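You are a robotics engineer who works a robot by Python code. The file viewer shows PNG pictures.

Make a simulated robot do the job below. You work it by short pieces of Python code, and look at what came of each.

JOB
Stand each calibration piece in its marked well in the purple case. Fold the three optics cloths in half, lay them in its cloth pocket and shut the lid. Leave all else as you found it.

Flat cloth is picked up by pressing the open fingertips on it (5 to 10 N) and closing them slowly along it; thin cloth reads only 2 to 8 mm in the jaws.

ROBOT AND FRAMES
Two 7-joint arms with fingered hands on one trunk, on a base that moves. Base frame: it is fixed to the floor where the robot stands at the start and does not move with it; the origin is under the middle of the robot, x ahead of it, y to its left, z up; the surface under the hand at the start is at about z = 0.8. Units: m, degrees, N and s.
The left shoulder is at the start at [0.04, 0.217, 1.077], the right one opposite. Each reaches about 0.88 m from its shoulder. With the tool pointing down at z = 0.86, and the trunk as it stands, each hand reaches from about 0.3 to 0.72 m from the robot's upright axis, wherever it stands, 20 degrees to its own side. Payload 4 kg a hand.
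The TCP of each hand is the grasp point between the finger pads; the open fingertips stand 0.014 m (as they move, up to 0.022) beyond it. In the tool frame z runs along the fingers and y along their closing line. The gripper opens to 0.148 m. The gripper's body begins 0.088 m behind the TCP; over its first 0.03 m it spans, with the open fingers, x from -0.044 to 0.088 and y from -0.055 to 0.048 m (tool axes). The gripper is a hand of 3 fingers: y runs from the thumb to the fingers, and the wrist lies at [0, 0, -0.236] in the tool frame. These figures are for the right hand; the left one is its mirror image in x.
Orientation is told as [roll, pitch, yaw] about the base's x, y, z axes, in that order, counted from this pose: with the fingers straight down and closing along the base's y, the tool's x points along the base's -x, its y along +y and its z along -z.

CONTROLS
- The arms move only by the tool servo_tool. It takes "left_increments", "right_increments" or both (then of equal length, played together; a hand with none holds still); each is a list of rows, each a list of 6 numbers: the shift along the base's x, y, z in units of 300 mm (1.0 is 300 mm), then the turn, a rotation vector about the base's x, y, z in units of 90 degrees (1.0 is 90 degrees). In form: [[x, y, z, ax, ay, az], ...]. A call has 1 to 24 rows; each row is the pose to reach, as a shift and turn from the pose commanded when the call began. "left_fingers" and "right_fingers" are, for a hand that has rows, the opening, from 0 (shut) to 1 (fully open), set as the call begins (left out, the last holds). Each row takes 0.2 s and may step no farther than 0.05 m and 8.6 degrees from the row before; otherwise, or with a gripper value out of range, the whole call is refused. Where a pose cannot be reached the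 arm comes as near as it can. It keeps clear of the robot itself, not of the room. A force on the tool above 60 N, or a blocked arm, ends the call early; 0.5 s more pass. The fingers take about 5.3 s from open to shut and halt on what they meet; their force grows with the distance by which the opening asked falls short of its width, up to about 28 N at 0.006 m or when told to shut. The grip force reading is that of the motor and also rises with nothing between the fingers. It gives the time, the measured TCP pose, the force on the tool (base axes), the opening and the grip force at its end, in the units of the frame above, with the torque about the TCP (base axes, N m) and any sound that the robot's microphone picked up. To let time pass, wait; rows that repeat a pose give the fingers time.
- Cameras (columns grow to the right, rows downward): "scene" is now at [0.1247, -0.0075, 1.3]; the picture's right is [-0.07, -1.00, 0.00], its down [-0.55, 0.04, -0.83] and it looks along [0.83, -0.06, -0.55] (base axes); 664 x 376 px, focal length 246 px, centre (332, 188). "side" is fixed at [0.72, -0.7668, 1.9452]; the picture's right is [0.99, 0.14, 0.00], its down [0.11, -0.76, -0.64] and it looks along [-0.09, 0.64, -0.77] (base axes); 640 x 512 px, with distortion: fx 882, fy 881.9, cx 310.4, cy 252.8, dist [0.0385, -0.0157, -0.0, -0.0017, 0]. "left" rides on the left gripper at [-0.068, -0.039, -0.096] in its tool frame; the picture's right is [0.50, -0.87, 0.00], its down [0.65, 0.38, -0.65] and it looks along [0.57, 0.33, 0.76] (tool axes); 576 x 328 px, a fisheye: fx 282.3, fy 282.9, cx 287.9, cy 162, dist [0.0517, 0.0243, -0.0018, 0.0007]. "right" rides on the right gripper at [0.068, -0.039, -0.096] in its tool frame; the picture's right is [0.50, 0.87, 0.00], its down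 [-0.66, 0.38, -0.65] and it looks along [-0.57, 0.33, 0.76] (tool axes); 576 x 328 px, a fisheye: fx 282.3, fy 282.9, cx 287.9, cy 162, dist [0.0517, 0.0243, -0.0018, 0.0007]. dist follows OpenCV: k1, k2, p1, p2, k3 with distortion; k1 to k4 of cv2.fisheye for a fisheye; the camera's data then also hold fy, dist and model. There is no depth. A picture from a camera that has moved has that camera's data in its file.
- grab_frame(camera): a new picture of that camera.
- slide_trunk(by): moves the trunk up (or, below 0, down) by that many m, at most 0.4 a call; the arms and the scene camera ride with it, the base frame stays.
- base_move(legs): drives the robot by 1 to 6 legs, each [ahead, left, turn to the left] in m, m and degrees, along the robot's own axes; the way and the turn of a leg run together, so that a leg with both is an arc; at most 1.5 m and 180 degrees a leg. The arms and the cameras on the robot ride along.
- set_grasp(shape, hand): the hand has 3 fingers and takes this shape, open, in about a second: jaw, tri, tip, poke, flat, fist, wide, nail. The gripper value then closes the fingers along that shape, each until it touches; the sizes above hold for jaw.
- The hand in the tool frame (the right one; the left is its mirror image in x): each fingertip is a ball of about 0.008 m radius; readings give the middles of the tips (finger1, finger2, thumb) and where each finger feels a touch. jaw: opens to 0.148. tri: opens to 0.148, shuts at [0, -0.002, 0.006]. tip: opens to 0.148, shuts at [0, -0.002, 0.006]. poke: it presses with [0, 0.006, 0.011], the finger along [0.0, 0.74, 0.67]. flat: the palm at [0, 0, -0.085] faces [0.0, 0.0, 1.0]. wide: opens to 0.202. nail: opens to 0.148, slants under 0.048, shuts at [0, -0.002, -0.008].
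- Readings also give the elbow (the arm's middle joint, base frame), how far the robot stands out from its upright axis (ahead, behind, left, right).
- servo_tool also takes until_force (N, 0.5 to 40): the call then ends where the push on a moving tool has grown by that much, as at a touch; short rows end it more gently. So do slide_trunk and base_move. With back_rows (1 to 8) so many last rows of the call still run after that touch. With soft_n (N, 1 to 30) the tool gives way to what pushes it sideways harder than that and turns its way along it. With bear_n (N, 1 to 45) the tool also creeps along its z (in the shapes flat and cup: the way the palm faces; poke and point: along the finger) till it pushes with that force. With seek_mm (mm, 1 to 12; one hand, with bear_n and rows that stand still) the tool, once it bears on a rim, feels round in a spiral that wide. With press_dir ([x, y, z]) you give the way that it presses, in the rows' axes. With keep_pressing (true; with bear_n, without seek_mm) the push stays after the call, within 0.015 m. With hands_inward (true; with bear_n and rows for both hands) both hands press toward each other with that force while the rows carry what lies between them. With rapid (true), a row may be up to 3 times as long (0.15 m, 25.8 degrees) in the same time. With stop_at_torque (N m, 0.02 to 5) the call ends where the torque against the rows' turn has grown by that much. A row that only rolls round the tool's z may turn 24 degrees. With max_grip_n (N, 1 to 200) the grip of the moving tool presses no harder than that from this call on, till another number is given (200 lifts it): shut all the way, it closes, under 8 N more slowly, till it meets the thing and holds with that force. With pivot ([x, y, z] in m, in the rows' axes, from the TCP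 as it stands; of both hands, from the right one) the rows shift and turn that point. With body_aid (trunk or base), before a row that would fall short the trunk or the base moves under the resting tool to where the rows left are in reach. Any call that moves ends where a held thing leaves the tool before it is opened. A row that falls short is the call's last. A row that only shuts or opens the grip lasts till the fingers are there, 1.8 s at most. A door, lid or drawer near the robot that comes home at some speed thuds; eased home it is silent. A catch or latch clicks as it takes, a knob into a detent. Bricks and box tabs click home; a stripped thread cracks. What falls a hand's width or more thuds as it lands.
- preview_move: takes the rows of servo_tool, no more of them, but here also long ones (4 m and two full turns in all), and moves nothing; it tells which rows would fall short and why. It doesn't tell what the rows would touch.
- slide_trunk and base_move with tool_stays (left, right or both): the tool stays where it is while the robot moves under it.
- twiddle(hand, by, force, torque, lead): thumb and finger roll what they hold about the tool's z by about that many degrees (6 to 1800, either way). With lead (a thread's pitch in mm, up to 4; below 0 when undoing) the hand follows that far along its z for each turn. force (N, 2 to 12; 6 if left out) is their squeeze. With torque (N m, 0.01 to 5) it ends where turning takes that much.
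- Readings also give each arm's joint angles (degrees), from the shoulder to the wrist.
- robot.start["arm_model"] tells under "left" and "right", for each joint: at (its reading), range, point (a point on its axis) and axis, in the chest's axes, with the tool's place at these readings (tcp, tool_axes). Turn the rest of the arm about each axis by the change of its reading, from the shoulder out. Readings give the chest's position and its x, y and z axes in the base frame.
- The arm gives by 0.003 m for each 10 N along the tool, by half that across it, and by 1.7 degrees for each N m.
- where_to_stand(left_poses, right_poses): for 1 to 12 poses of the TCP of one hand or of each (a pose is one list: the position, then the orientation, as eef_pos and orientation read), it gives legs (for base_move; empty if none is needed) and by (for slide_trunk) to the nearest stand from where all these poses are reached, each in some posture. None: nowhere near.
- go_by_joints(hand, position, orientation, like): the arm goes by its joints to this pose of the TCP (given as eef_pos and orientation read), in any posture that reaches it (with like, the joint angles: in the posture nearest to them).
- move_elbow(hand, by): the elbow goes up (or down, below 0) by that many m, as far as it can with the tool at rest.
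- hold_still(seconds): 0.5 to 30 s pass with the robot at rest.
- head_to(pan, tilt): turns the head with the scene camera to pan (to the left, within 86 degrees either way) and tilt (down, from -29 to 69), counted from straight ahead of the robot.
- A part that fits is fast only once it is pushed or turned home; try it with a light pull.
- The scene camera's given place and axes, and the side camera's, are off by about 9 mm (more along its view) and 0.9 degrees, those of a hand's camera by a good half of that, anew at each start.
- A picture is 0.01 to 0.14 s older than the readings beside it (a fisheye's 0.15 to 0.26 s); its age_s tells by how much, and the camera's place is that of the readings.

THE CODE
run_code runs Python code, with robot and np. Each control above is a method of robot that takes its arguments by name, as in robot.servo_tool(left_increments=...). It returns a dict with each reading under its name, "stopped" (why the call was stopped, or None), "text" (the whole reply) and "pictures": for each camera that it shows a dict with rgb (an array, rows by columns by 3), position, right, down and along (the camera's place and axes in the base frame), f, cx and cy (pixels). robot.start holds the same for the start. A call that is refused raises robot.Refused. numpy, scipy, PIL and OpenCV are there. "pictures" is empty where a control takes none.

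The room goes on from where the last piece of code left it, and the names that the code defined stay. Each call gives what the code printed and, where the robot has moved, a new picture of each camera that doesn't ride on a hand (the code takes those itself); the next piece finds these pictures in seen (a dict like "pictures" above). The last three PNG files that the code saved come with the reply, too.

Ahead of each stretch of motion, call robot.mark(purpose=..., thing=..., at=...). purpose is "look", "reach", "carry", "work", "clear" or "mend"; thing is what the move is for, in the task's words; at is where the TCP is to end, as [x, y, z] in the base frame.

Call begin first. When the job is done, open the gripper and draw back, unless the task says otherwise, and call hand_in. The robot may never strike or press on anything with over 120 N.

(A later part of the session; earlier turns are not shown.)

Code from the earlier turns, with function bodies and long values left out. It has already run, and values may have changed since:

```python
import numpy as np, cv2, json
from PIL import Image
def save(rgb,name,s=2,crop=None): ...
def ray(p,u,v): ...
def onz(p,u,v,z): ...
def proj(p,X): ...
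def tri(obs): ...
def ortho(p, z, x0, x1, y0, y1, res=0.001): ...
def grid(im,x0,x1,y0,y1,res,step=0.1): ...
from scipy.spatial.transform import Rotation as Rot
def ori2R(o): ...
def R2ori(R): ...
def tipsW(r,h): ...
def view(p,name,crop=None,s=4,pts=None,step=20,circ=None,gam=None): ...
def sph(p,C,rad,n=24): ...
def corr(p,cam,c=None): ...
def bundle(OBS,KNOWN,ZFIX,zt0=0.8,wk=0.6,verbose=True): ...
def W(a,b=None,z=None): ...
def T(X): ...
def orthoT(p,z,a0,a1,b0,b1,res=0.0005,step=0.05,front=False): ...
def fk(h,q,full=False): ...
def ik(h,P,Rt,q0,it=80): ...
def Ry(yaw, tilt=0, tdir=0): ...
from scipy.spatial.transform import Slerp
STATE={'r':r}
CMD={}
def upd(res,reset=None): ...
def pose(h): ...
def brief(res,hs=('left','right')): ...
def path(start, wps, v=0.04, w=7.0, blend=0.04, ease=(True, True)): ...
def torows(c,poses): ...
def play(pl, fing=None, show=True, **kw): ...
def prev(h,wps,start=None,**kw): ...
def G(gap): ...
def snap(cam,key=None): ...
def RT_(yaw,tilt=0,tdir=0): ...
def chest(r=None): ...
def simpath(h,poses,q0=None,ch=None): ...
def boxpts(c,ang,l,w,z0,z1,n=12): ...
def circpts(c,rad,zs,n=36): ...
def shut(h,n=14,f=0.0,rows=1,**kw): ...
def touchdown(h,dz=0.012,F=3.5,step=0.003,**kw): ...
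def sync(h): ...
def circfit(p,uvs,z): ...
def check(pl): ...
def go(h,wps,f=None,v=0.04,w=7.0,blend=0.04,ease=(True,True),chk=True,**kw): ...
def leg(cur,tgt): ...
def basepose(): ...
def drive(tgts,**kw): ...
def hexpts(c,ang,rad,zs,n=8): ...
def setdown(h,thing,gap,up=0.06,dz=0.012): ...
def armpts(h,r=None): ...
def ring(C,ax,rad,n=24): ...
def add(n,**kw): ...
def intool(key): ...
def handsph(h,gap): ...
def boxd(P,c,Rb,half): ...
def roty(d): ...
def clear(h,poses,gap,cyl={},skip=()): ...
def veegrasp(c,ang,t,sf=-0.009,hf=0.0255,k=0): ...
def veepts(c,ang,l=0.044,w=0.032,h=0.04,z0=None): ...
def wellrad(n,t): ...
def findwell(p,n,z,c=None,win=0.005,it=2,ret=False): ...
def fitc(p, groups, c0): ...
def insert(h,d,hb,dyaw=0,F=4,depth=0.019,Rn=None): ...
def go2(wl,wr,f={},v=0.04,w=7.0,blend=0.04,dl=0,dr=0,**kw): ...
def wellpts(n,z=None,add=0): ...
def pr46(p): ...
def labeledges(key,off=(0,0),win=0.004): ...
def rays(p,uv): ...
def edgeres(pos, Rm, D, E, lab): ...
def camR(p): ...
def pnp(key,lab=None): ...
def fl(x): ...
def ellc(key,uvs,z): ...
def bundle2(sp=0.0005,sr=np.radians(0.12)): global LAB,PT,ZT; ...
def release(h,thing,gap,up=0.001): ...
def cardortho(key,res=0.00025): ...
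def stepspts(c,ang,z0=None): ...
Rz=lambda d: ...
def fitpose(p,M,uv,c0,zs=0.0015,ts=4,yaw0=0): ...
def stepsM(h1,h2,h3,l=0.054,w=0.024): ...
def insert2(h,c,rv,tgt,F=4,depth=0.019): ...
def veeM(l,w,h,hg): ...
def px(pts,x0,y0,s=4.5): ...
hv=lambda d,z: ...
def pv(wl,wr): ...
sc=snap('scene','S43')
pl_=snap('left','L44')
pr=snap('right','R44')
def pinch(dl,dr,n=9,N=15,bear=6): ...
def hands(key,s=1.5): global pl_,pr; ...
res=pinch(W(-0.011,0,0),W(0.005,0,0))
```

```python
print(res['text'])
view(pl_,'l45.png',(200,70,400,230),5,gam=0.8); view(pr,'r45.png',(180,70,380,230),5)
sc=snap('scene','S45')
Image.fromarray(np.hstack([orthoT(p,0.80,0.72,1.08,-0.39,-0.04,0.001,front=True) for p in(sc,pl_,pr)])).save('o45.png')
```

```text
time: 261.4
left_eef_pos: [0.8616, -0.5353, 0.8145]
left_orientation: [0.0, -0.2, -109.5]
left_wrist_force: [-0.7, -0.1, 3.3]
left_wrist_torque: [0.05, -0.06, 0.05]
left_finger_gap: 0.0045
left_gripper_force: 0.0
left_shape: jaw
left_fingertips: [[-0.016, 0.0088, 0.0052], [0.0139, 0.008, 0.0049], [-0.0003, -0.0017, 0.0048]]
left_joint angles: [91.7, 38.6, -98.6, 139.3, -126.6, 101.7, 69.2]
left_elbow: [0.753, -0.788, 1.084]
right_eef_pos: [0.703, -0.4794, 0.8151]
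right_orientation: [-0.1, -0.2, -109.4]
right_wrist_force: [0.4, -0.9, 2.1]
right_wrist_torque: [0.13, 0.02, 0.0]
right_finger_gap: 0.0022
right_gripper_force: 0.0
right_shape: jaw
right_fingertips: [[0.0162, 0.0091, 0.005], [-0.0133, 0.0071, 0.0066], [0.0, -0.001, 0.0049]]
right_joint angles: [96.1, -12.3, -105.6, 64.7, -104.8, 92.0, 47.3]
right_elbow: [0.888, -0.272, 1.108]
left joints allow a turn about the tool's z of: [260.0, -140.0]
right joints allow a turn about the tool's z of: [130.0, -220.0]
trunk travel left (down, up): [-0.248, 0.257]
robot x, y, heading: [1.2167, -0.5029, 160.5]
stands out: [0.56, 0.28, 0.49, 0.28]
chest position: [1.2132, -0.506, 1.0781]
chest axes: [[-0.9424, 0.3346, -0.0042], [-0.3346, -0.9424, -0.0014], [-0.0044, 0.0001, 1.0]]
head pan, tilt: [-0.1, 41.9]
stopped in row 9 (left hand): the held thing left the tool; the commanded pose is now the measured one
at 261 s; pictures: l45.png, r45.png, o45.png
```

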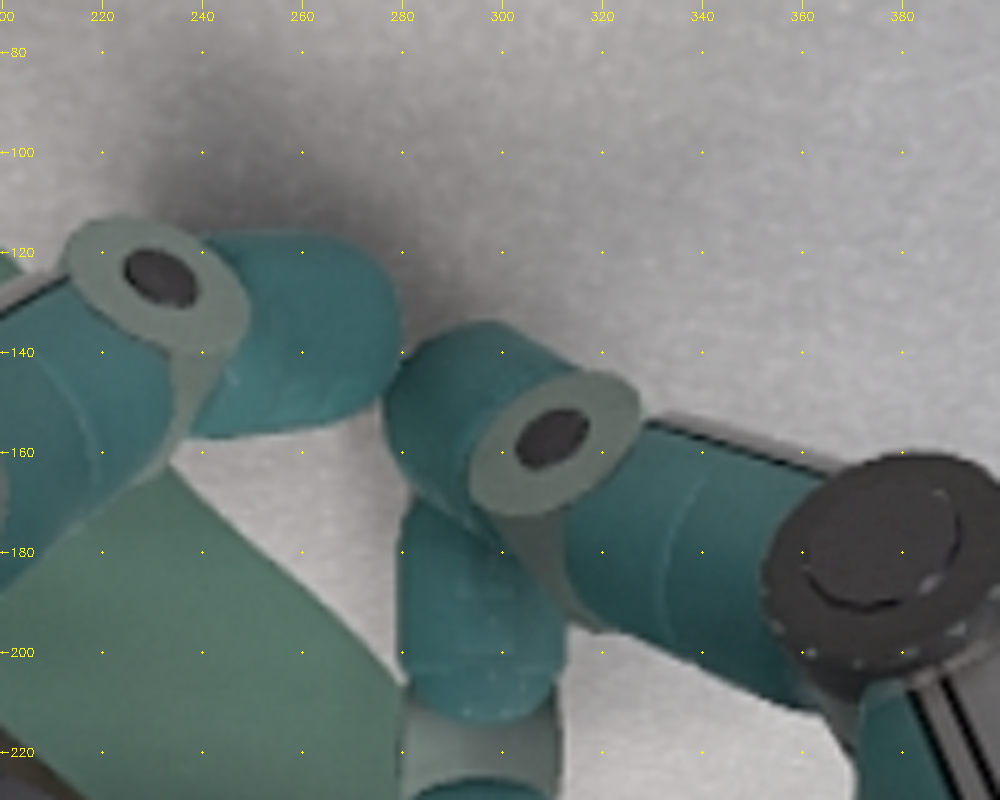

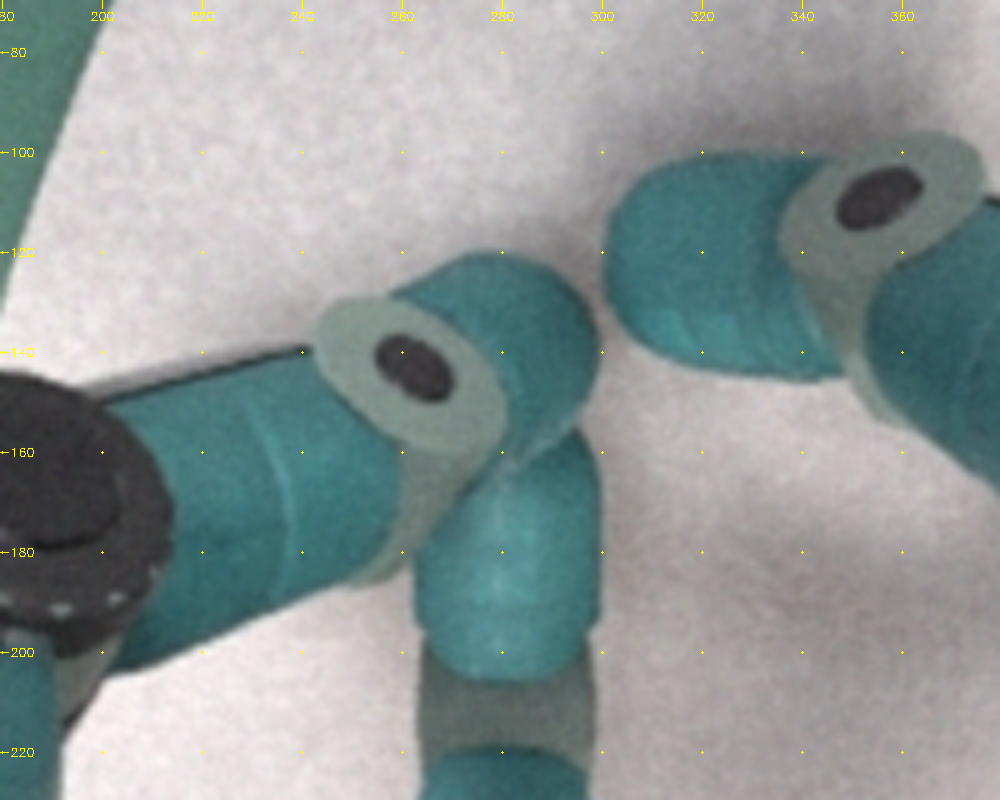

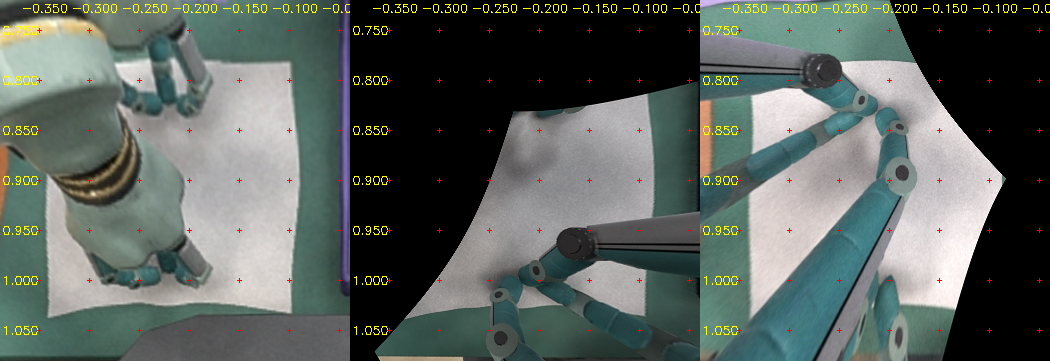

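```python
r=robot.grab_frame(camera='right'); print(r['text']); print([k for k in r])
```

```text
taken
['stopped', 'text', 'taken', 'pictures']
at 261 s; pictures: none, as the robot has not moved
```

```python
robot.mark(purpose='work',thing='white optics cloth',at=list(pose('right')[0]))
res=play({'left':[CMD['left']]*5,'right':[CMD['right']]*5},{'left':0.0,'right':0.0},bear_n=7,max_grip_n=200)
hands('46')
```

```text
t 262.8 stopped: None base [1.2167, -0.503, 160.5] chest z 1.0781
  left T [ 0.9909 -0.2182  0.8141] ori [0.1, -0.3, -109.5] F [0.3, -2.7, 5.4] M [0.08, -0.04, 0.0] gap 0.0 grip 28.0
    q [91.7, 38.7, -98.7, 139.1, -126.5, 101.8, 69.0] elbow T [ 0.9728 -0.4914  1.083 ] tips [[-0.0086, 0.0058, 0.0054], [0.0092, 0.0065, 0.0036], [0.0005, 0.0012, 0.0036]]
  right T [ 0.8231 -0.2181  0.8152] ori [0.0, -0.2, -109.4] F [0.3, -1.9, 3.9] M [0.13, 0.04, 0.02] gap 0.0 grip 28.3
    q [96.0, -12.4, -105.6, 64.5, -104.7, 92.0, 47.2] elbow T [0.9279 0.04   1.108 ] tips [[0.0066, 0.007, 0.0063], [-0.0073, 0.005, 0.0062], [0.0003, 0.002, 0.005]]
  > left_mean force: [0.76, -1.14, 5.94]
  > right_mean force: [1.62, -1.57, 6.63]
  > left joints allow a turn about the tool's z of: [260.0, -140.0]
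  > right joints allow a turn about the tool's z of: [130.0, -220.0]
at 263 s; pictures: scene, side, h46.png
```

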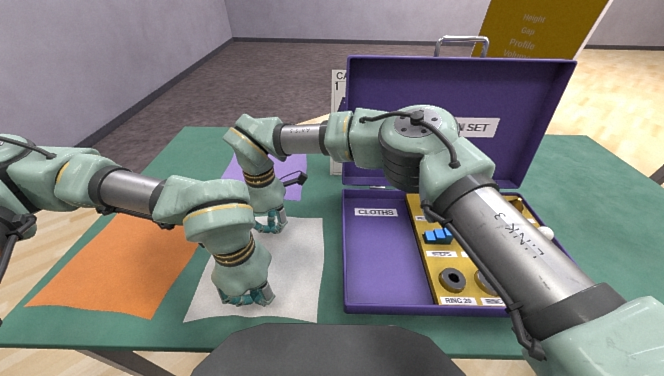

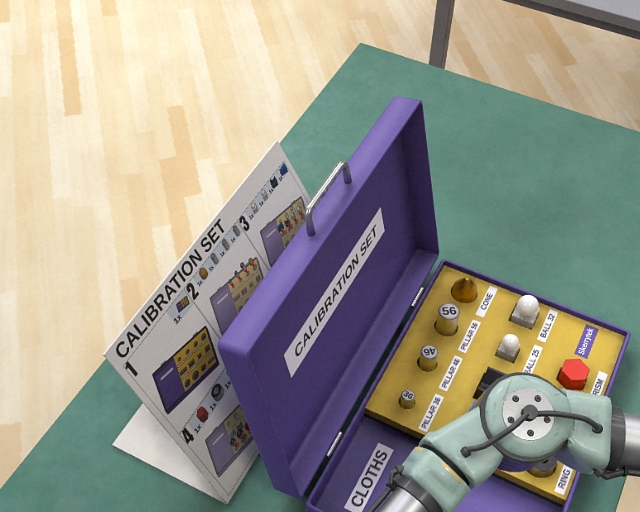

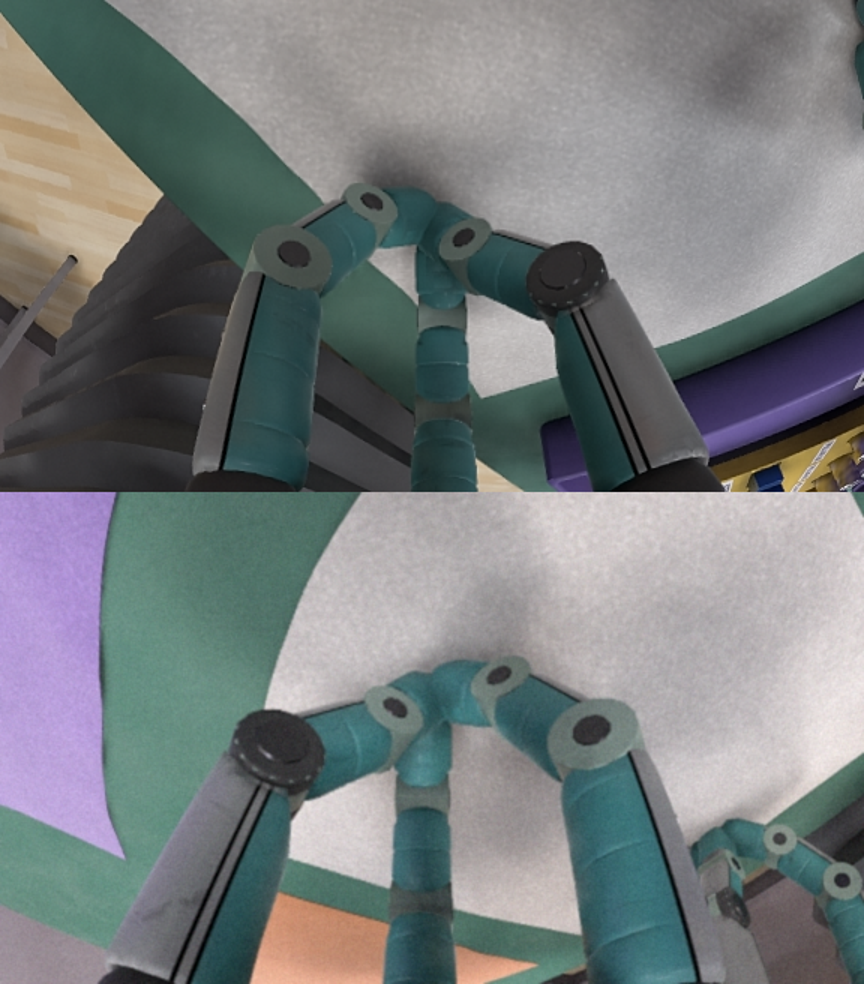

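```python
def pairpose(h,ab,out,r,z,yaw,tilt=2.0):
    # the pair of tips straddles point ab; the third finger points toward 'out' (deg, table axes); z: height of the tips' middles
    R=RT_(yaw,tilt,out); u=W(np.cos(np.radians(out)),np.sin(np.radians(out)),0); zt=R[:,2]; u=u-zt*(u@zt); u/=np.linalg.norm(u)
    return W(ab[0],ab[1],z)+u*r/2-zt*0.006,R
sync('left'); sync('right'); Pl,Rl=CMD['left']; Pr_,Rr=CMD['right']
GAP=0.098; r0=GAP/2+0.008
FAR=(0.805,-0.2185); NEAR=(1.002,-0.2185)
robot.mark(purpose='mend',thing='white optics cloth',at=list(pairpose('right',FAR,180,r0,0.8095,270)[0]))
res=play({'left':[(Pl+[0,0,0.008],Rl),(Pl+[0,0,0.016],Rl)],'right':[(Pr_+[0,0,0.008],Rr),(Pr_+[0,0,0.016],Rr)]})
hands('47')
```

```text
t 263.8 stopped: None base [1.2167, -0.5029, 160.5] chest z 1.0781
  left T [ 0.991  -0.2176  0.8284] ori [0.0, -0.2, -109.6] F [-0.1, 0.0, 0.1] M [0.02, -0.02, 0.01] gap 0.0006 grip 7.1
    q [93.3, 38.8, -97.0, 139.6, -124.3, 102.7, 68.7] elbow T [ 0.9741 -0.4921  1.093 ] tips [[-0.0081, 0.005, 0.0049], [0.0089, 0.0047, 0.0046], [0.0, -0.0002, 0.0039]]
  right T [ 0.8223 -0.2173  0.8293] ori [-0.1, -0.2, -109.4] F [0.2, -0.5, -0.2] M [0.08, 0.06, 0.0] gap 0.0 grip 7.2
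    q [97.6, -12.1, -105.1, 64.9, -104.0, 93.1, 46.7] elbow T [0.9285 0.0413 1.118 ] tips [[0.0071, 0.0068, 0.0065], [-0.0073, 0.005, 0.0062], [-0.0001, 0.0005, 0.0047]]
  > left joints allow a turn about the tool's z of: [260.0, -140.0]
  > right joints allow a turn about the tool's z of: [130.0, -220.0]
at 264 s; pictures: scene, side, h47.png
```

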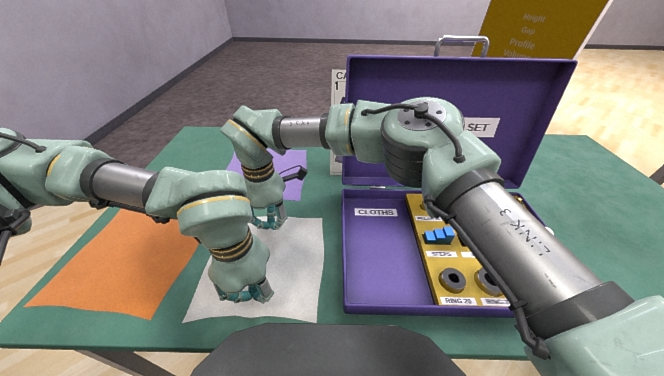

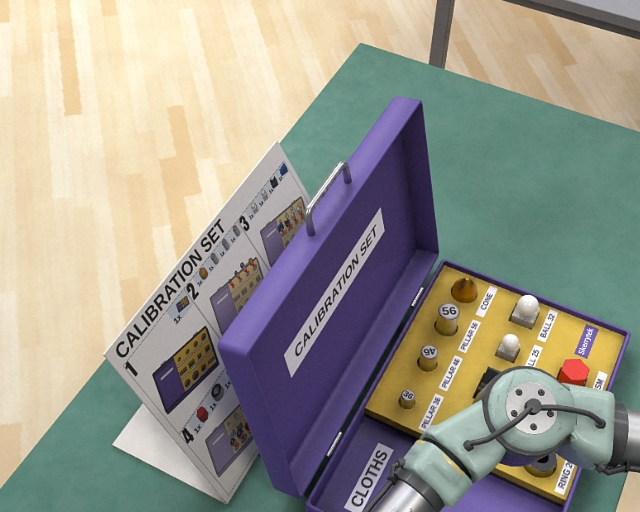

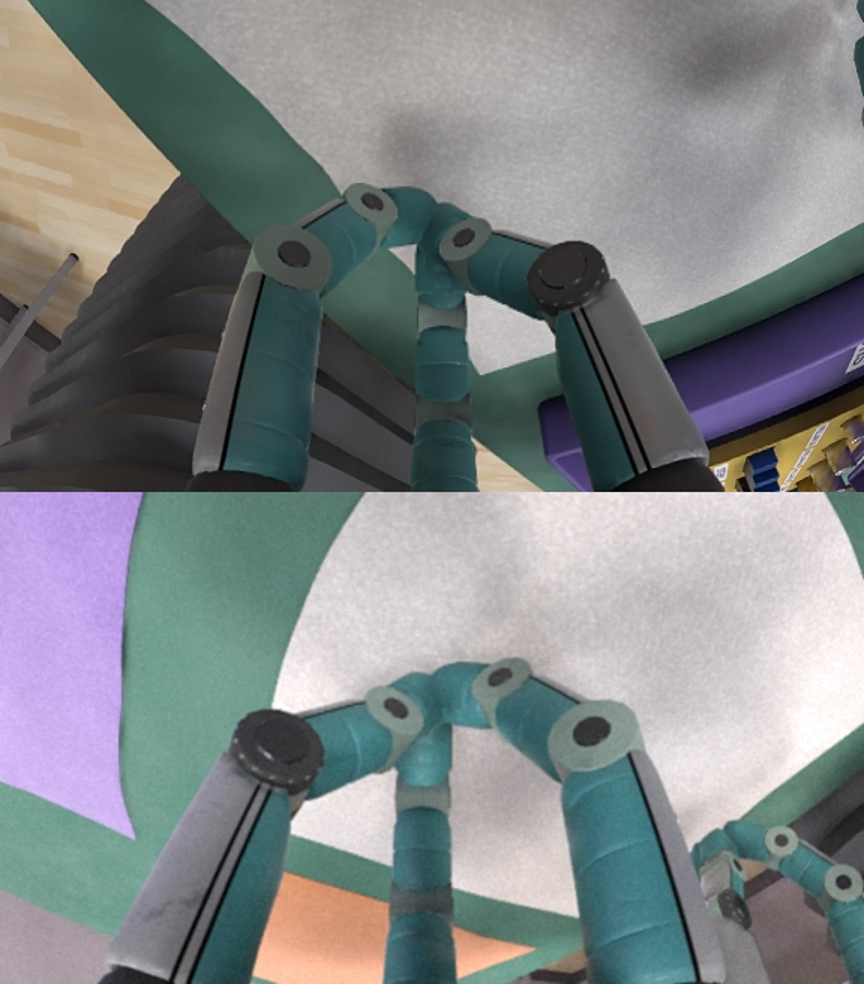

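```python
sync('left'); sync('right')
print([ (j['range']) for j in robot.start['arm_model']['left']['joints']] if 'joints' in robot.start['arm_model']['left'] else robot.start['arm_model']['left'])
pL=pairpose('left',NEAR,0,r0,0.8115,330); pR=pairpose('right',FAR,180,r0,0.8115,270)
print(T(pL[0]),T(pR[0]))
up=np.array([0,0,0.012])
print(pv([(pL[0]+up,pL[1]),pL],[(pR[0]+up,pR[1]),pR]))
```

```text
{'at': [138.22, 15.35, -119.54, 50.09, -101.56, 141.93, -114.97], 'range': [[-66.0, 170.0], [-23.0, 147.0], [-147.0, 147.0], [2.0, 144.0], [-164.0, 164.0], [-164.0, 164.0], [-172.0, 172.0]], 'point': [[0.0356, 0.1466, 0.0009], [0.0356, 0.2168, 0.0009], [0.1057, 0.2458, 0.08], [0.2849, 0.2883, 0.2598], [0.3616, 0.2685, 0.3101], [0.5147, 0.179, 0.3752], [0.515, 0.1791, 0.3202]], 'axis': [[0.0, -1.0, 0.0002], [-0.7484, 0.0001, 0.6633], [-0.6396, -0.2649, -0.7216], [0.5645, 0.4752, -0.6749], [-0.8105, 0.4736, -0.3445], [-0.3711, 0.7835, 0.4984], [-0.0056, -0.0004, 1.0]], 'slides': [False, False, False, False, False, False, False], 'tcp': [0.5161, 0.1791, 0.1395], 'tool_axes': [[-1.0, -0.0035, -0.0056], [-0.0035, 1.0, 0.0004], [0.0056, 0.0004, -1.0]]}
[ 1.0303 -0.2185  0.8185] [ 0.7767 -0.2185  0.8185]
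left hand would fall short: row 1, 2 (row 1: joint 4 at its end (1 is at the shoulder); short by 0.005 m and 6.0 degrees; the last pose is in reach with the trunk moved by 0.05 m; with body_aid the robot looks for a place from which the rows are in reach)
left fingertips at the last pose, as now bent (base frame): [[0.907, -0.553, 0.814], [0.896, -0.54, 0.814], [0.898, -0.55, 0.814]]
right fingertips at the last pose, as now bent (base frame): [[0.667, -0.461, 0.813], [0.661, -0.475, 0.813], [0.659, -0.465, 0.814]]
at 264 s; pictures: scene, side
```

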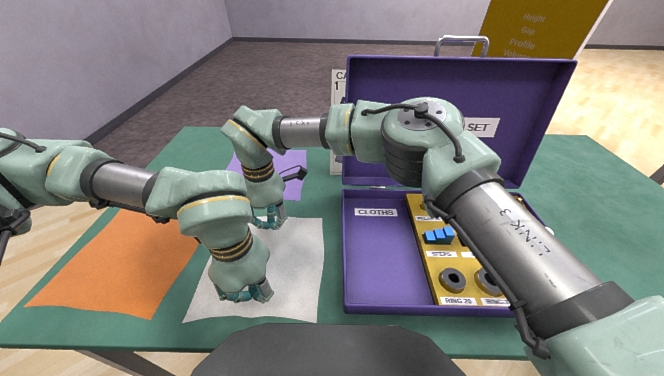

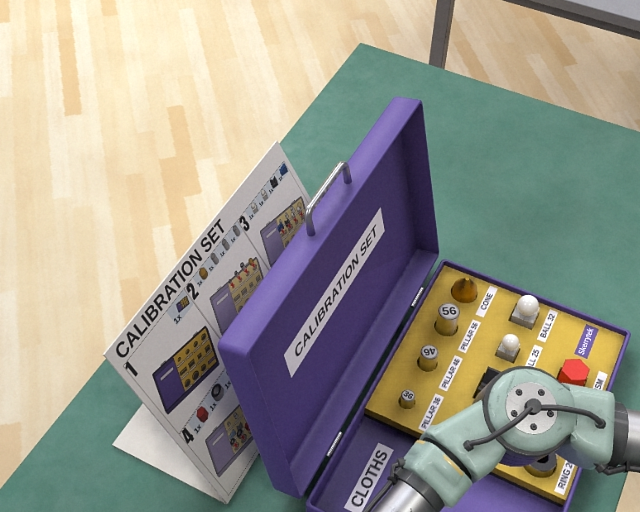

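```python
robot.mark(purpose='mend',thing='white optics cloth',at=list(pR[0]))
res=robot.slide_trunk(by=0.08,tool_stays='both'); upd(res,['left','right']); brief(res)
sync('left'); sync('right')
print(pv([(pL[0]+up,pL[1]),pL],[(pR[0]+up,pR[1]),pR]))
```

```text
t 265.8 stopped: None base [1.2167, -0.503, 160.5] chest z 1.1546
  left T [ 0.9903 -0.2174  0.8279] ori [0.1, -0.2, -109.5] F [-0.6, -0.6, -0.2] M [0.12, -0.11, 0.02] gap 0.0 grip 3.0
    q [84.5, 38.0, -104.8, 136.7, -136.2, 97.4, 71.0] elbow T [ 0.9728 -0.4883  1.119 ] tips [[-0.0062, 0.004, 0.0076], [0.007, 0.0041, 0.0061], [0.0005, -0.006, 0.0058]]
  right T [ 0.8223 -0.2179  0.8289] ori [-0.1, -0.3, -109.4] F [0.2, -0.7, 0.0] M [0.11, 0.03, 0.0] gap 0.0038 grip 2.8
    q [89.4, -13.3, -108.5, 62.2, -107.3, 86.9, 49.0] elbow T [0.9286 0.035  1.142 ] tips [[0.0065, 0.0046, 0.0052], [-0.0069, 0.0043, 0.0061], [0.0004, -0.0078, 0.0047]]
every row is in reach
at 266 s; pictures: scene, side
```

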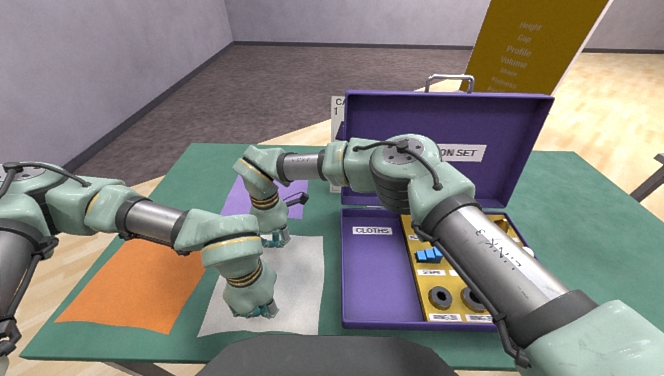

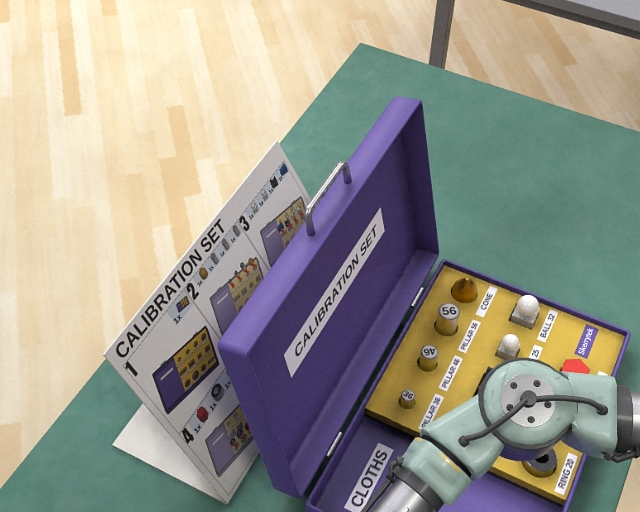

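```python
def lin(p0,p1,n):
    sl=Slerp([0,1],Rot.from_matrix([p0[1],p1[1]])); s=np.arange(1,n+1)/n
    return [(p0[0]+(p1[0]-p0[0])*k,sl(k).as_matrix()) for k in s]
robot.mark(purpose='mend',thing='white optics cloth',at=list(pR[0]))
rows={h:lin(CMD[h],(p[0]+up,p[1]),15)+lin((p[0]+up,p[1]),p,4) for h,p in(('left',pL),('right',pR))}
check(rows); res=play(rows,{'left':G(GAP),'right':G(GAP)})
robot.mark(purpose='work',thing='white optics cloth',at=list(pR[0]))
res=play({'left':[CMD['left']]*5,'right':[CMD['right']]*5},bear_n=7)
hands('48')
def tipsT(h):
    P,R=pose(h); return T(P+np.array(STATE['r'][h+'_fingertips'])@R.T)
print(tipsT('left')); print(tipsT('right'))
```

```text
t 270.6 stopped: None base [1.2167, -0.503, 160.5] chest z 1.1546
  left T [ 1.0304 -0.2181  0.8194] ori [1.0, -1.7, -49.5] F [-0.3, 0.0, 1.1] M [0.0, -0.05, 0.02] gap 0.0973 grip 0.1
    q [71.2, 39.0, -93.1, 142.2, -146.0, 112.6, 126.5] elbow T [ 0.9906 -0.4936  1.056 ] tips [[-0.05, 0.0293, 0.0061], [0.0491, 0.028, 0.0059], [-0.0004, -0.0569, 0.0052]]
  right T [ 0.7767 -0.2179  0.8185] ori [-2.2, 0.1, -109.3] F [0.4, -0.7, 0.5] M [0.11, 0.08, 0.01] gap 0.0995 grip 0.0
    q [87.1, -17.4, -110.1, 46.9, -106.2, 86.8, 38.3] elbow T [0.9385 0.0099 1.128 ] tips [[0.0498, 0.0278, 0.0059], [-0.05, 0.0277, 0.0059], [0.0001, -0.0565, 0.0066]]
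  > left joints allow a turn about the tool's z of: [340.0, -70.0]
  > right joints allow a turn about the tool's z of: [140.0, -210.0]
t 271.9 stopped: None base [1.2167, -0.503, 160.5] chest z 1.1547
  left T [ 1.0302 -0.2183  0.8148] ori [1.0, -1.2, -49.5] F [0.9, -0.4, 8.5] M [0.2, 0.13, 0.07] gap 0.0982 grip 0.1
    q [70.5, 39.3, -93.6, 142.0, -147.1, 111.9, 126.4] elbow T [ 0.9932 -0.4949  1.053 ] tips [[-0.05, 0.0293, 0.0061], [0.0502, 0.029, 0.0059], [-0.0004, -0.0569, 0.0052]]
  right T [ 0.7772 -0.2179  0.816 ] ori [-2.0, 0.3, -109.4] F [-0.2, -1.8, 6.1] M [0.22, -0.19, -0.02] gap 0.0973 grip 0.0
    q [86.6, -17.9, -110.4, 45.5, -106.1, 87.0, 37.5] elbow T [0.9395 0.007  1.125 ] tips [[0.0498, 0.0278, 0.0059], [-0.0486, 0.0288, 0.0047], [0.0001, -0.0565, 0.0066]]
  > left_mean force: [0.0, -0.04, 3.33]
  > right_mean force: [0.08, -1.26, 4.18]
  > left joints allow a turn about the tool's z of: [340.0, -60.0]
  > right joints allow a turn about the tool's z of: [140.0, -210.0]
[[ 1.0883 -0.2179  0.8103]
 [ 1.0014 -0.1681  0.8084]
 [ 1.0022 -0.2678  0.8086]]
[[ 0.8047 -0.168   0.8094]
 [ 0.8059 -0.2664  0.81  ]
 [ 0.7205 -0.2178  0.8114]]
at 272 s; pictures: scene, side, h48.png
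```

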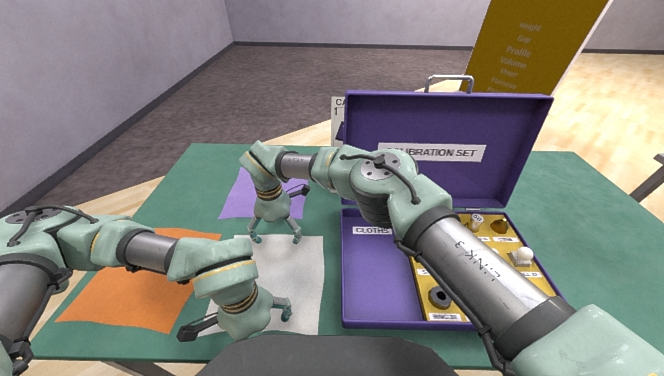

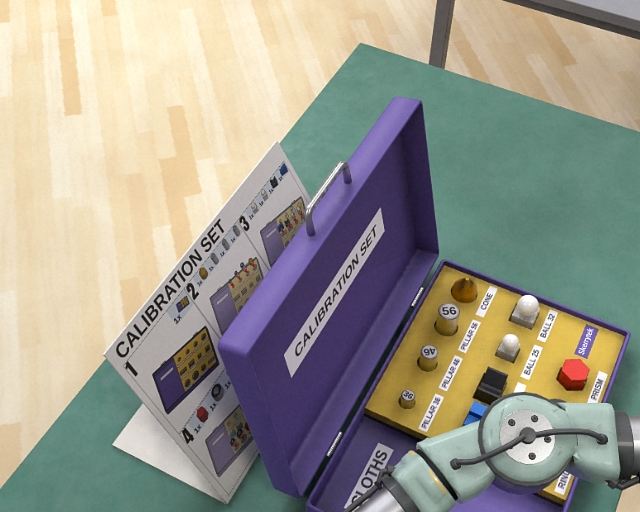

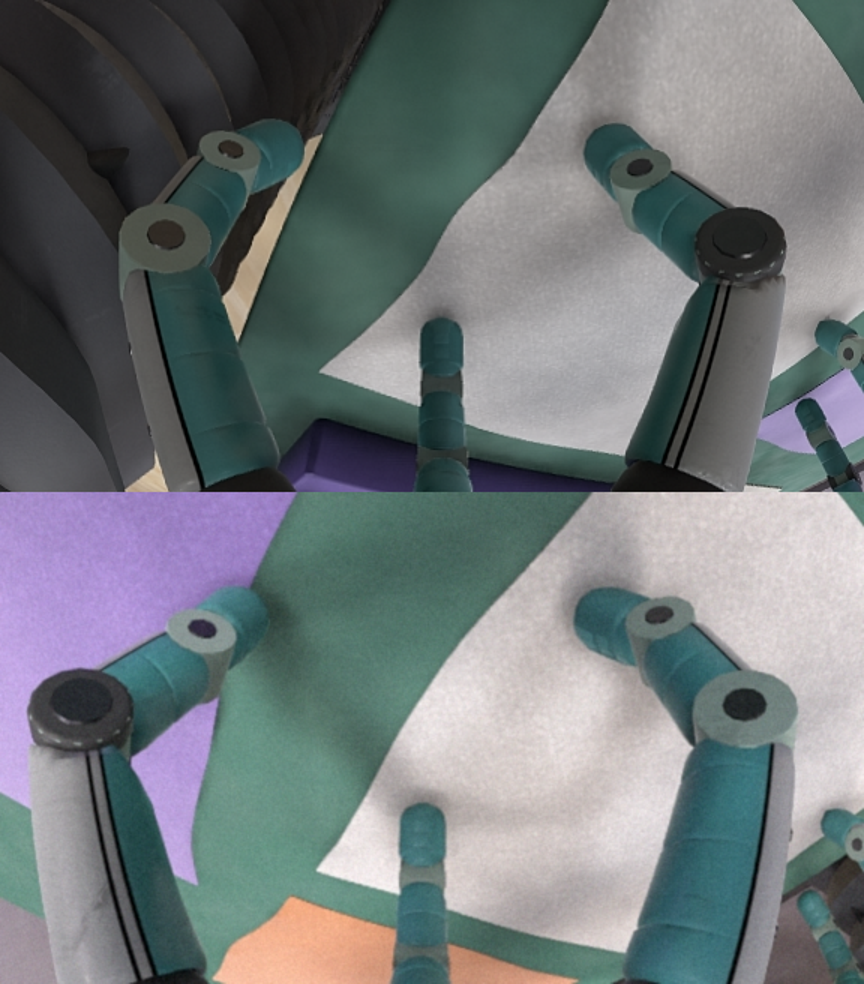

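```python
def closepair(g0,g1,hs=(('left',0),('right',180)),bear=7,extra=0,**kw):
    n=int(round((g0-g1)/0.0056)); rows={}
    for h,out in hs:
        P,R=CMD[h]; u=W(np.cos(np.radians(out)),np.sin(np.radians(out)),0); zt=R[:,2]; u=u-zt*(u@zt); u/=np.linalg.norm(u)
        rows[h]=[(P-u*(g0-g1)/4*min(1,(i+1)/n),R) for i in range(n+extra)]
    return play(rows,{h:G(g1) for h,_ in hs},bear_n=bear,**kw)
res=closepair(0.098,0.04)
hands('49'); print(tipsT('left')); print(tipsT('right'))
```

```text
t 274.7 stopped: stopped in row 10 (left hand): the held thing left the tool; the commanded pose is now the measured one base [1.2167, -0.5029, 160.5] chest z 1.1547
  left T [ 1.0182 -0.2181  0.8131] ori [0.9, -1.6, -49.6] F [2.7, -0.6, 9.8] M [0.06, -0.01, -0.04] gap 0.0784 grip 0.1
    q [70.8, 39.4, -93.1, 139.3, -145.7, 111.1, 124.0] elbow T [ 0.9922 -0.4952  1.055 ] tips [[-0.021, 0.012, 0.0051], [0.0216, 0.0132, 0.0029], [0.0006, -0.031, 0.0044]]
  right T [ 0.7914 -0.218   0.8161] ori [-2.2, -0.1, -109.4] F [-0.5, -1.5, 4.2] M [0.01, 0.01, 0.0] gap 0.0397 grip 0.0
    q [87.3, -16.0, -110.0, 52.3, -107.1, 85.7, 42.8] elbow T [0.9343 0.019  1.129 ] tips [[0.0252, 0.0141, 0.0065], [-0.023, 0.0133, 0.0057], [0.0002, -0.0292, 0.0062]]
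  > left_touch: [[-0.0214, 0.0108, 0.014], -, -]
  > left joints allow a turn about the tool's z of: [340.0, -70.0]
  > right joints allow a turn about the tool's z of: [130.0, -210.0]
  > stopped in row 10 (left hand): the held thing left the tool; the commanded pose is now the measured one
[[ 1.0426 -0.2183  0.8088]
 [ 1.0062 -0.1959  0.8098]
 [ 1.0023 -0.2446  0.8082]]
[[ 0.8052 -0.1928  0.809 ]
 [ 0.8045 -0.241   0.8099]
 [ 0.762  -0.2179  0.811 ]]
at 276 s; pictures: scene, side, h49.png
```

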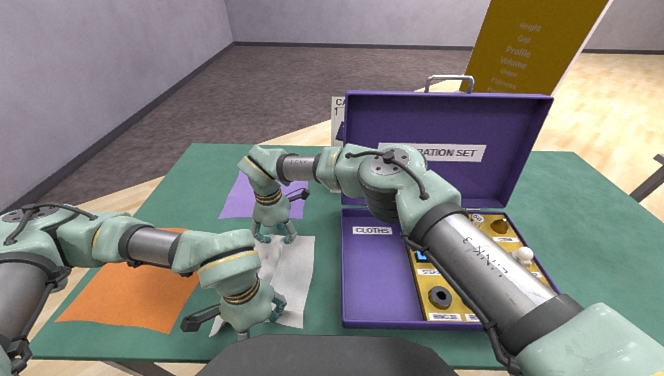

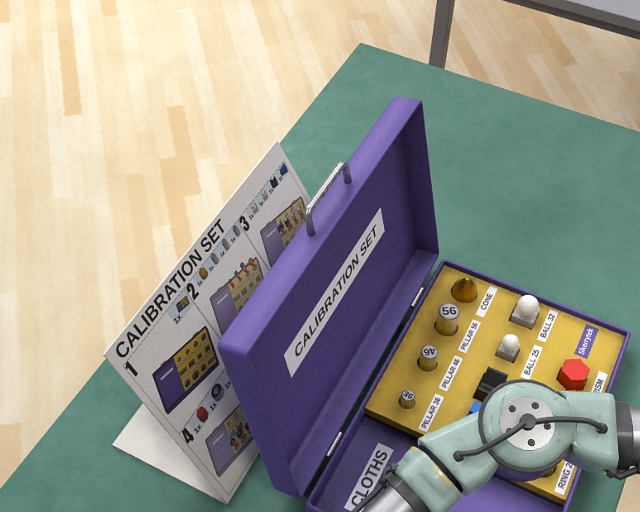

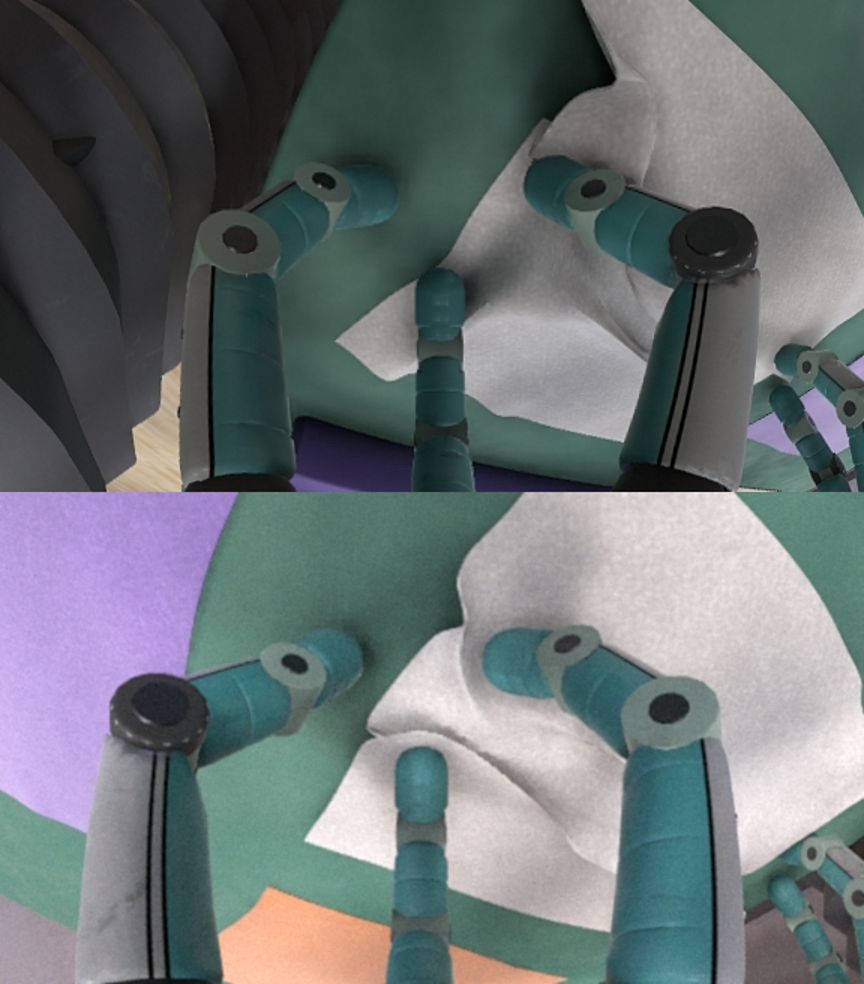

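```python
view(pl_,'l49.png',(200,0,480,290),3.5,gam=0.8); view(pr,'r49.png',(180,0,460,290),3.5,gam=1.2)
sc=snap('scene','S49')
Image.fromarray(np.hstack([orthoT(p,0.80,0.72,1.08,-0.39,-0.04,0.0008,front=True) for p in(sc,pl_,pr)])).save('o49.png')
```

```text
at 276 s; pictures: l49.png, r49.png, o49.png
```

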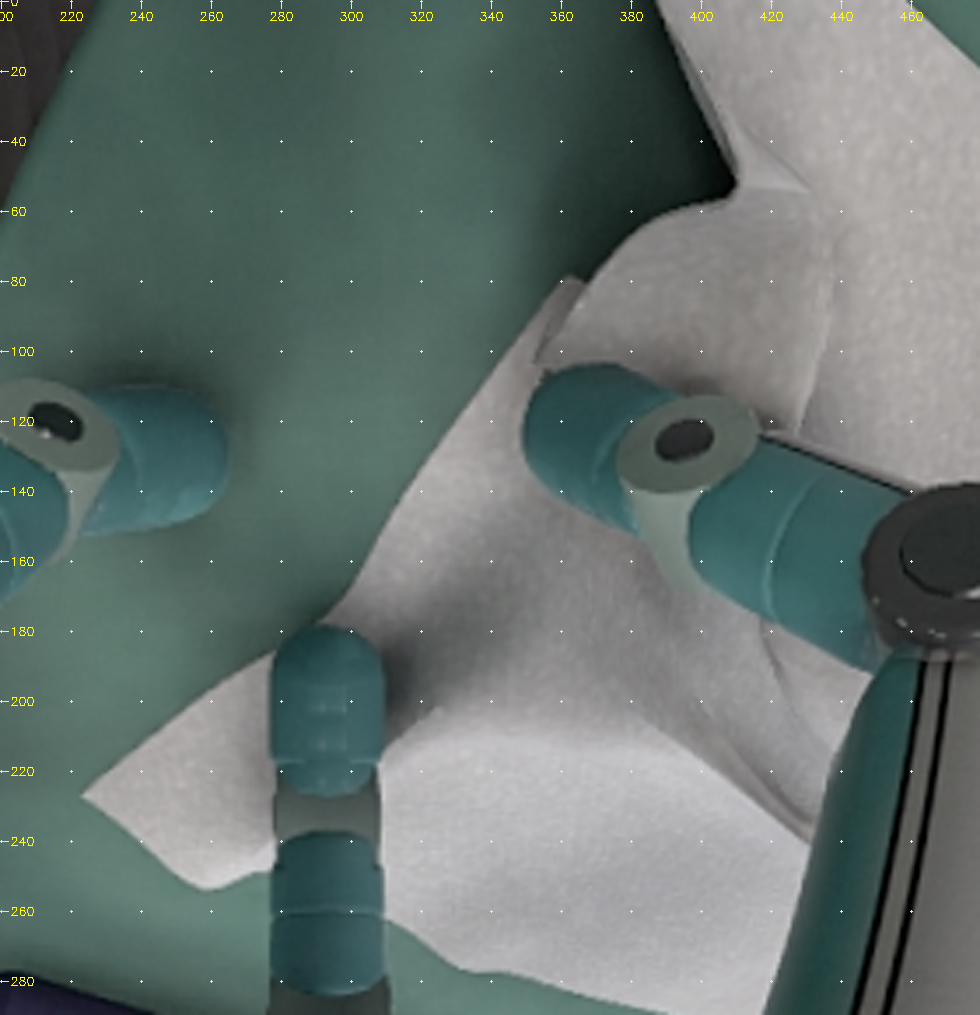

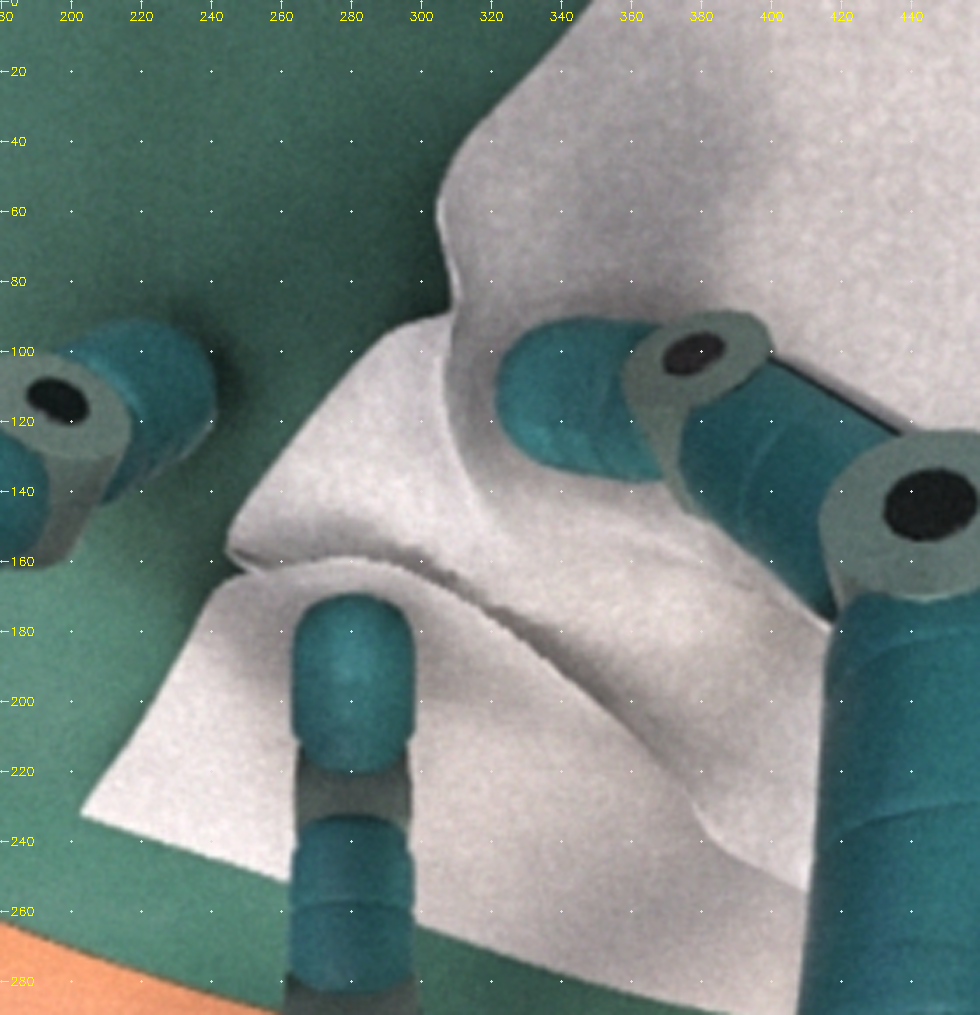

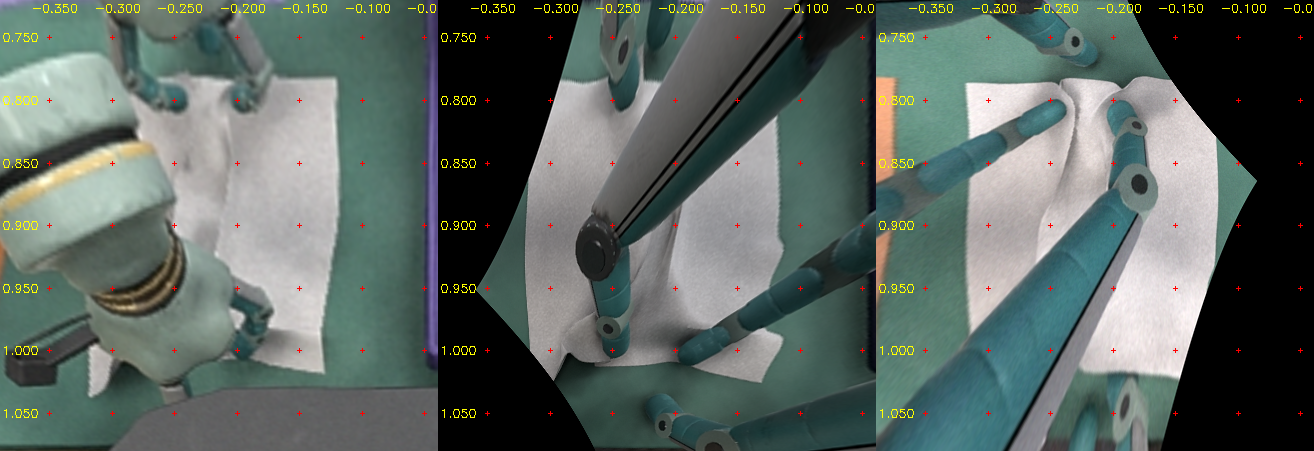

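```python
robot.mark(purpose='work',thing='white optics cloth',at=list(pose('right')[0]+W(0.008,0,0)))
sync('left'); sync('right'); Pl,Rl=CMD['left']; Pr_,Rr=CMD['right']
n=6; s=np.minimum(np.arange(1,n+4)/n,1)
Rl2=RT_(330,4,0)
res=play({'left':[(Pl+W(-0.013,0,0)*k,Slerp([0,1],Rot.from_matrix([Rl,Rl2]))(k).as_matrix()) for k in s],'right':[(Pr_+W(0.009,0,0)*k,Rr) for k in s]},{'left':0.0,'right':0.0},bear_n=6,max_grip_n=200)
hands('50'); print(tipsT('left')); print(tipsT('right'))
```

```text
t 277.8 stopped: None base [1.2167, -0.5029, 160.4] chest z 1.1547
  left T [ 1.0061 -0.2181  0.8158] ori [2.1, -3.8, -49.6] F [3.2, -1.4, 6.2] M [0.22, -0.11, -0.06] gap 0.0406 grip 0.1
    q [71.4, 39.5, -91.5, 135.2, -141.0, 110.3, 120.2] elbow T [ 0.9913 -0.4955  1.0591] tips [[-0.0236, 0.0137, 0.0061], [0.0257, 0.0151, 0.0061], [-0.0006, -0.0277, 0.0058]]
  right T [ 0.8005 -0.2178  0.8181] ori [-2.3, 0.1, -109.4] F [-9.3, -24.1, 10.1] M [0.77, -0.28, 0.03] gap 0.0 grip 28.0
    q [88.0, -15.1, -110.0, 56.0, -107.8, 85.6, 45.7] elbow T [0.9326 0.0237 1.133 ] tips [[0.0091, 0.0061, 0.0068], [-0.0094, 0.0043, 0.0055], [-0.0004, -0.0057, 0.0059]]
  > left_mean force: [2.96, -1.7, 6.18]
  > left_touch: [-, [0.0271, 0.0102, 0.0154], -]
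  > right_mean force: [-1.45, -1.74, 7.61]
  > left joints allow a turn about the tool's z of: [330.0, -70.0]
  > right joints allow a turn about the tool's z of: [130.0, -210.0]
[[ 1.0338 -0.218   0.8118]
 [ 0.9919 -0.1921  0.8086]
 [ 0.9932 -0.2424  0.809 ]]
[[ 0.8063 -0.2087  0.8111]
 [ 0.8046 -0.2272  0.8124]
 [ 0.7946 -0.2182  0.8124]]
at 279 s; pictures: scene, side, h50.png
```

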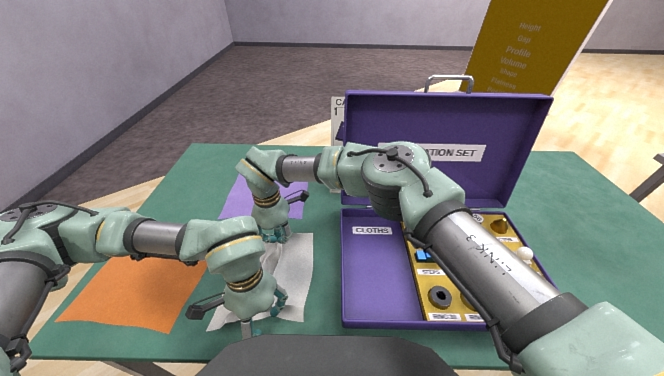

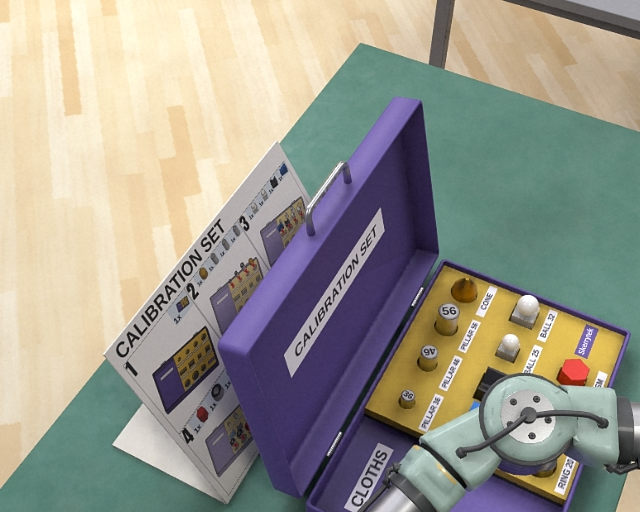

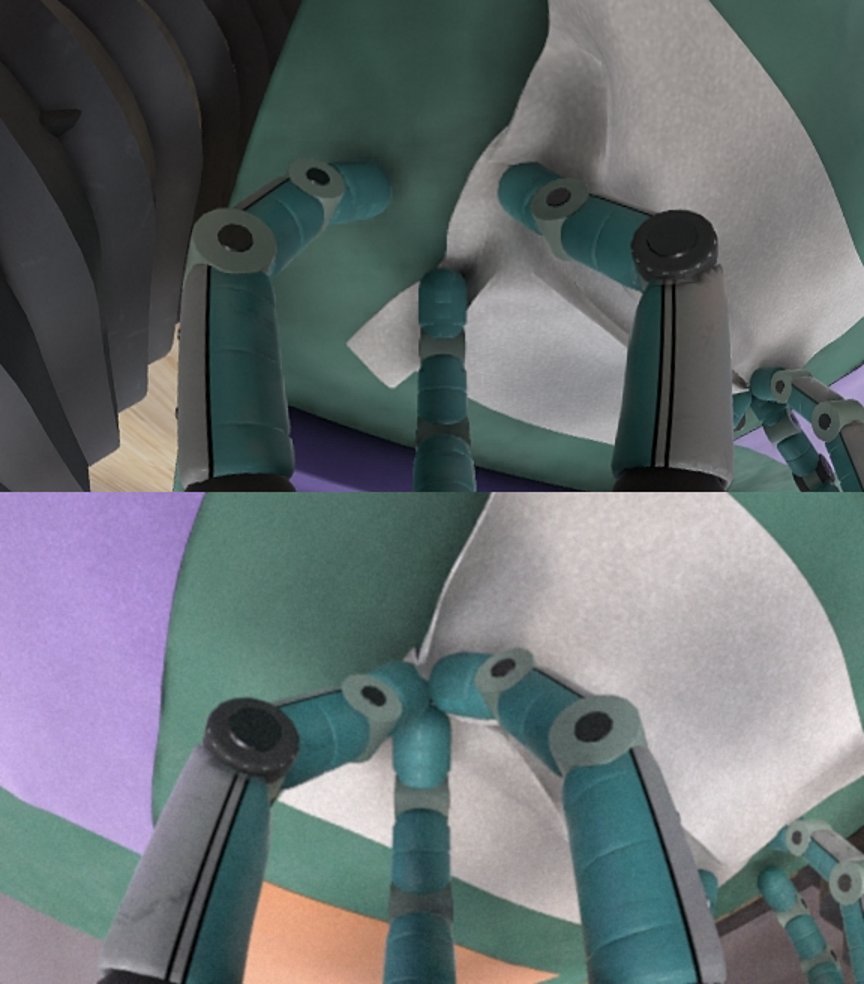

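```python
pl_=snap('left','L51'); pr=snap('right','R51')
view(pl_,'l51.png',(180,0,460,290),3.5,gam=0.8); view(pr,'r51.png',(180,0,460,290),3.5,gam=1.2)
sc=snap('scene','S51'); view(sc,'s51.png',(180,210,360,350),6)
```

```text
at 284 s; pictures: l51.png, r51.png, s51.png
```

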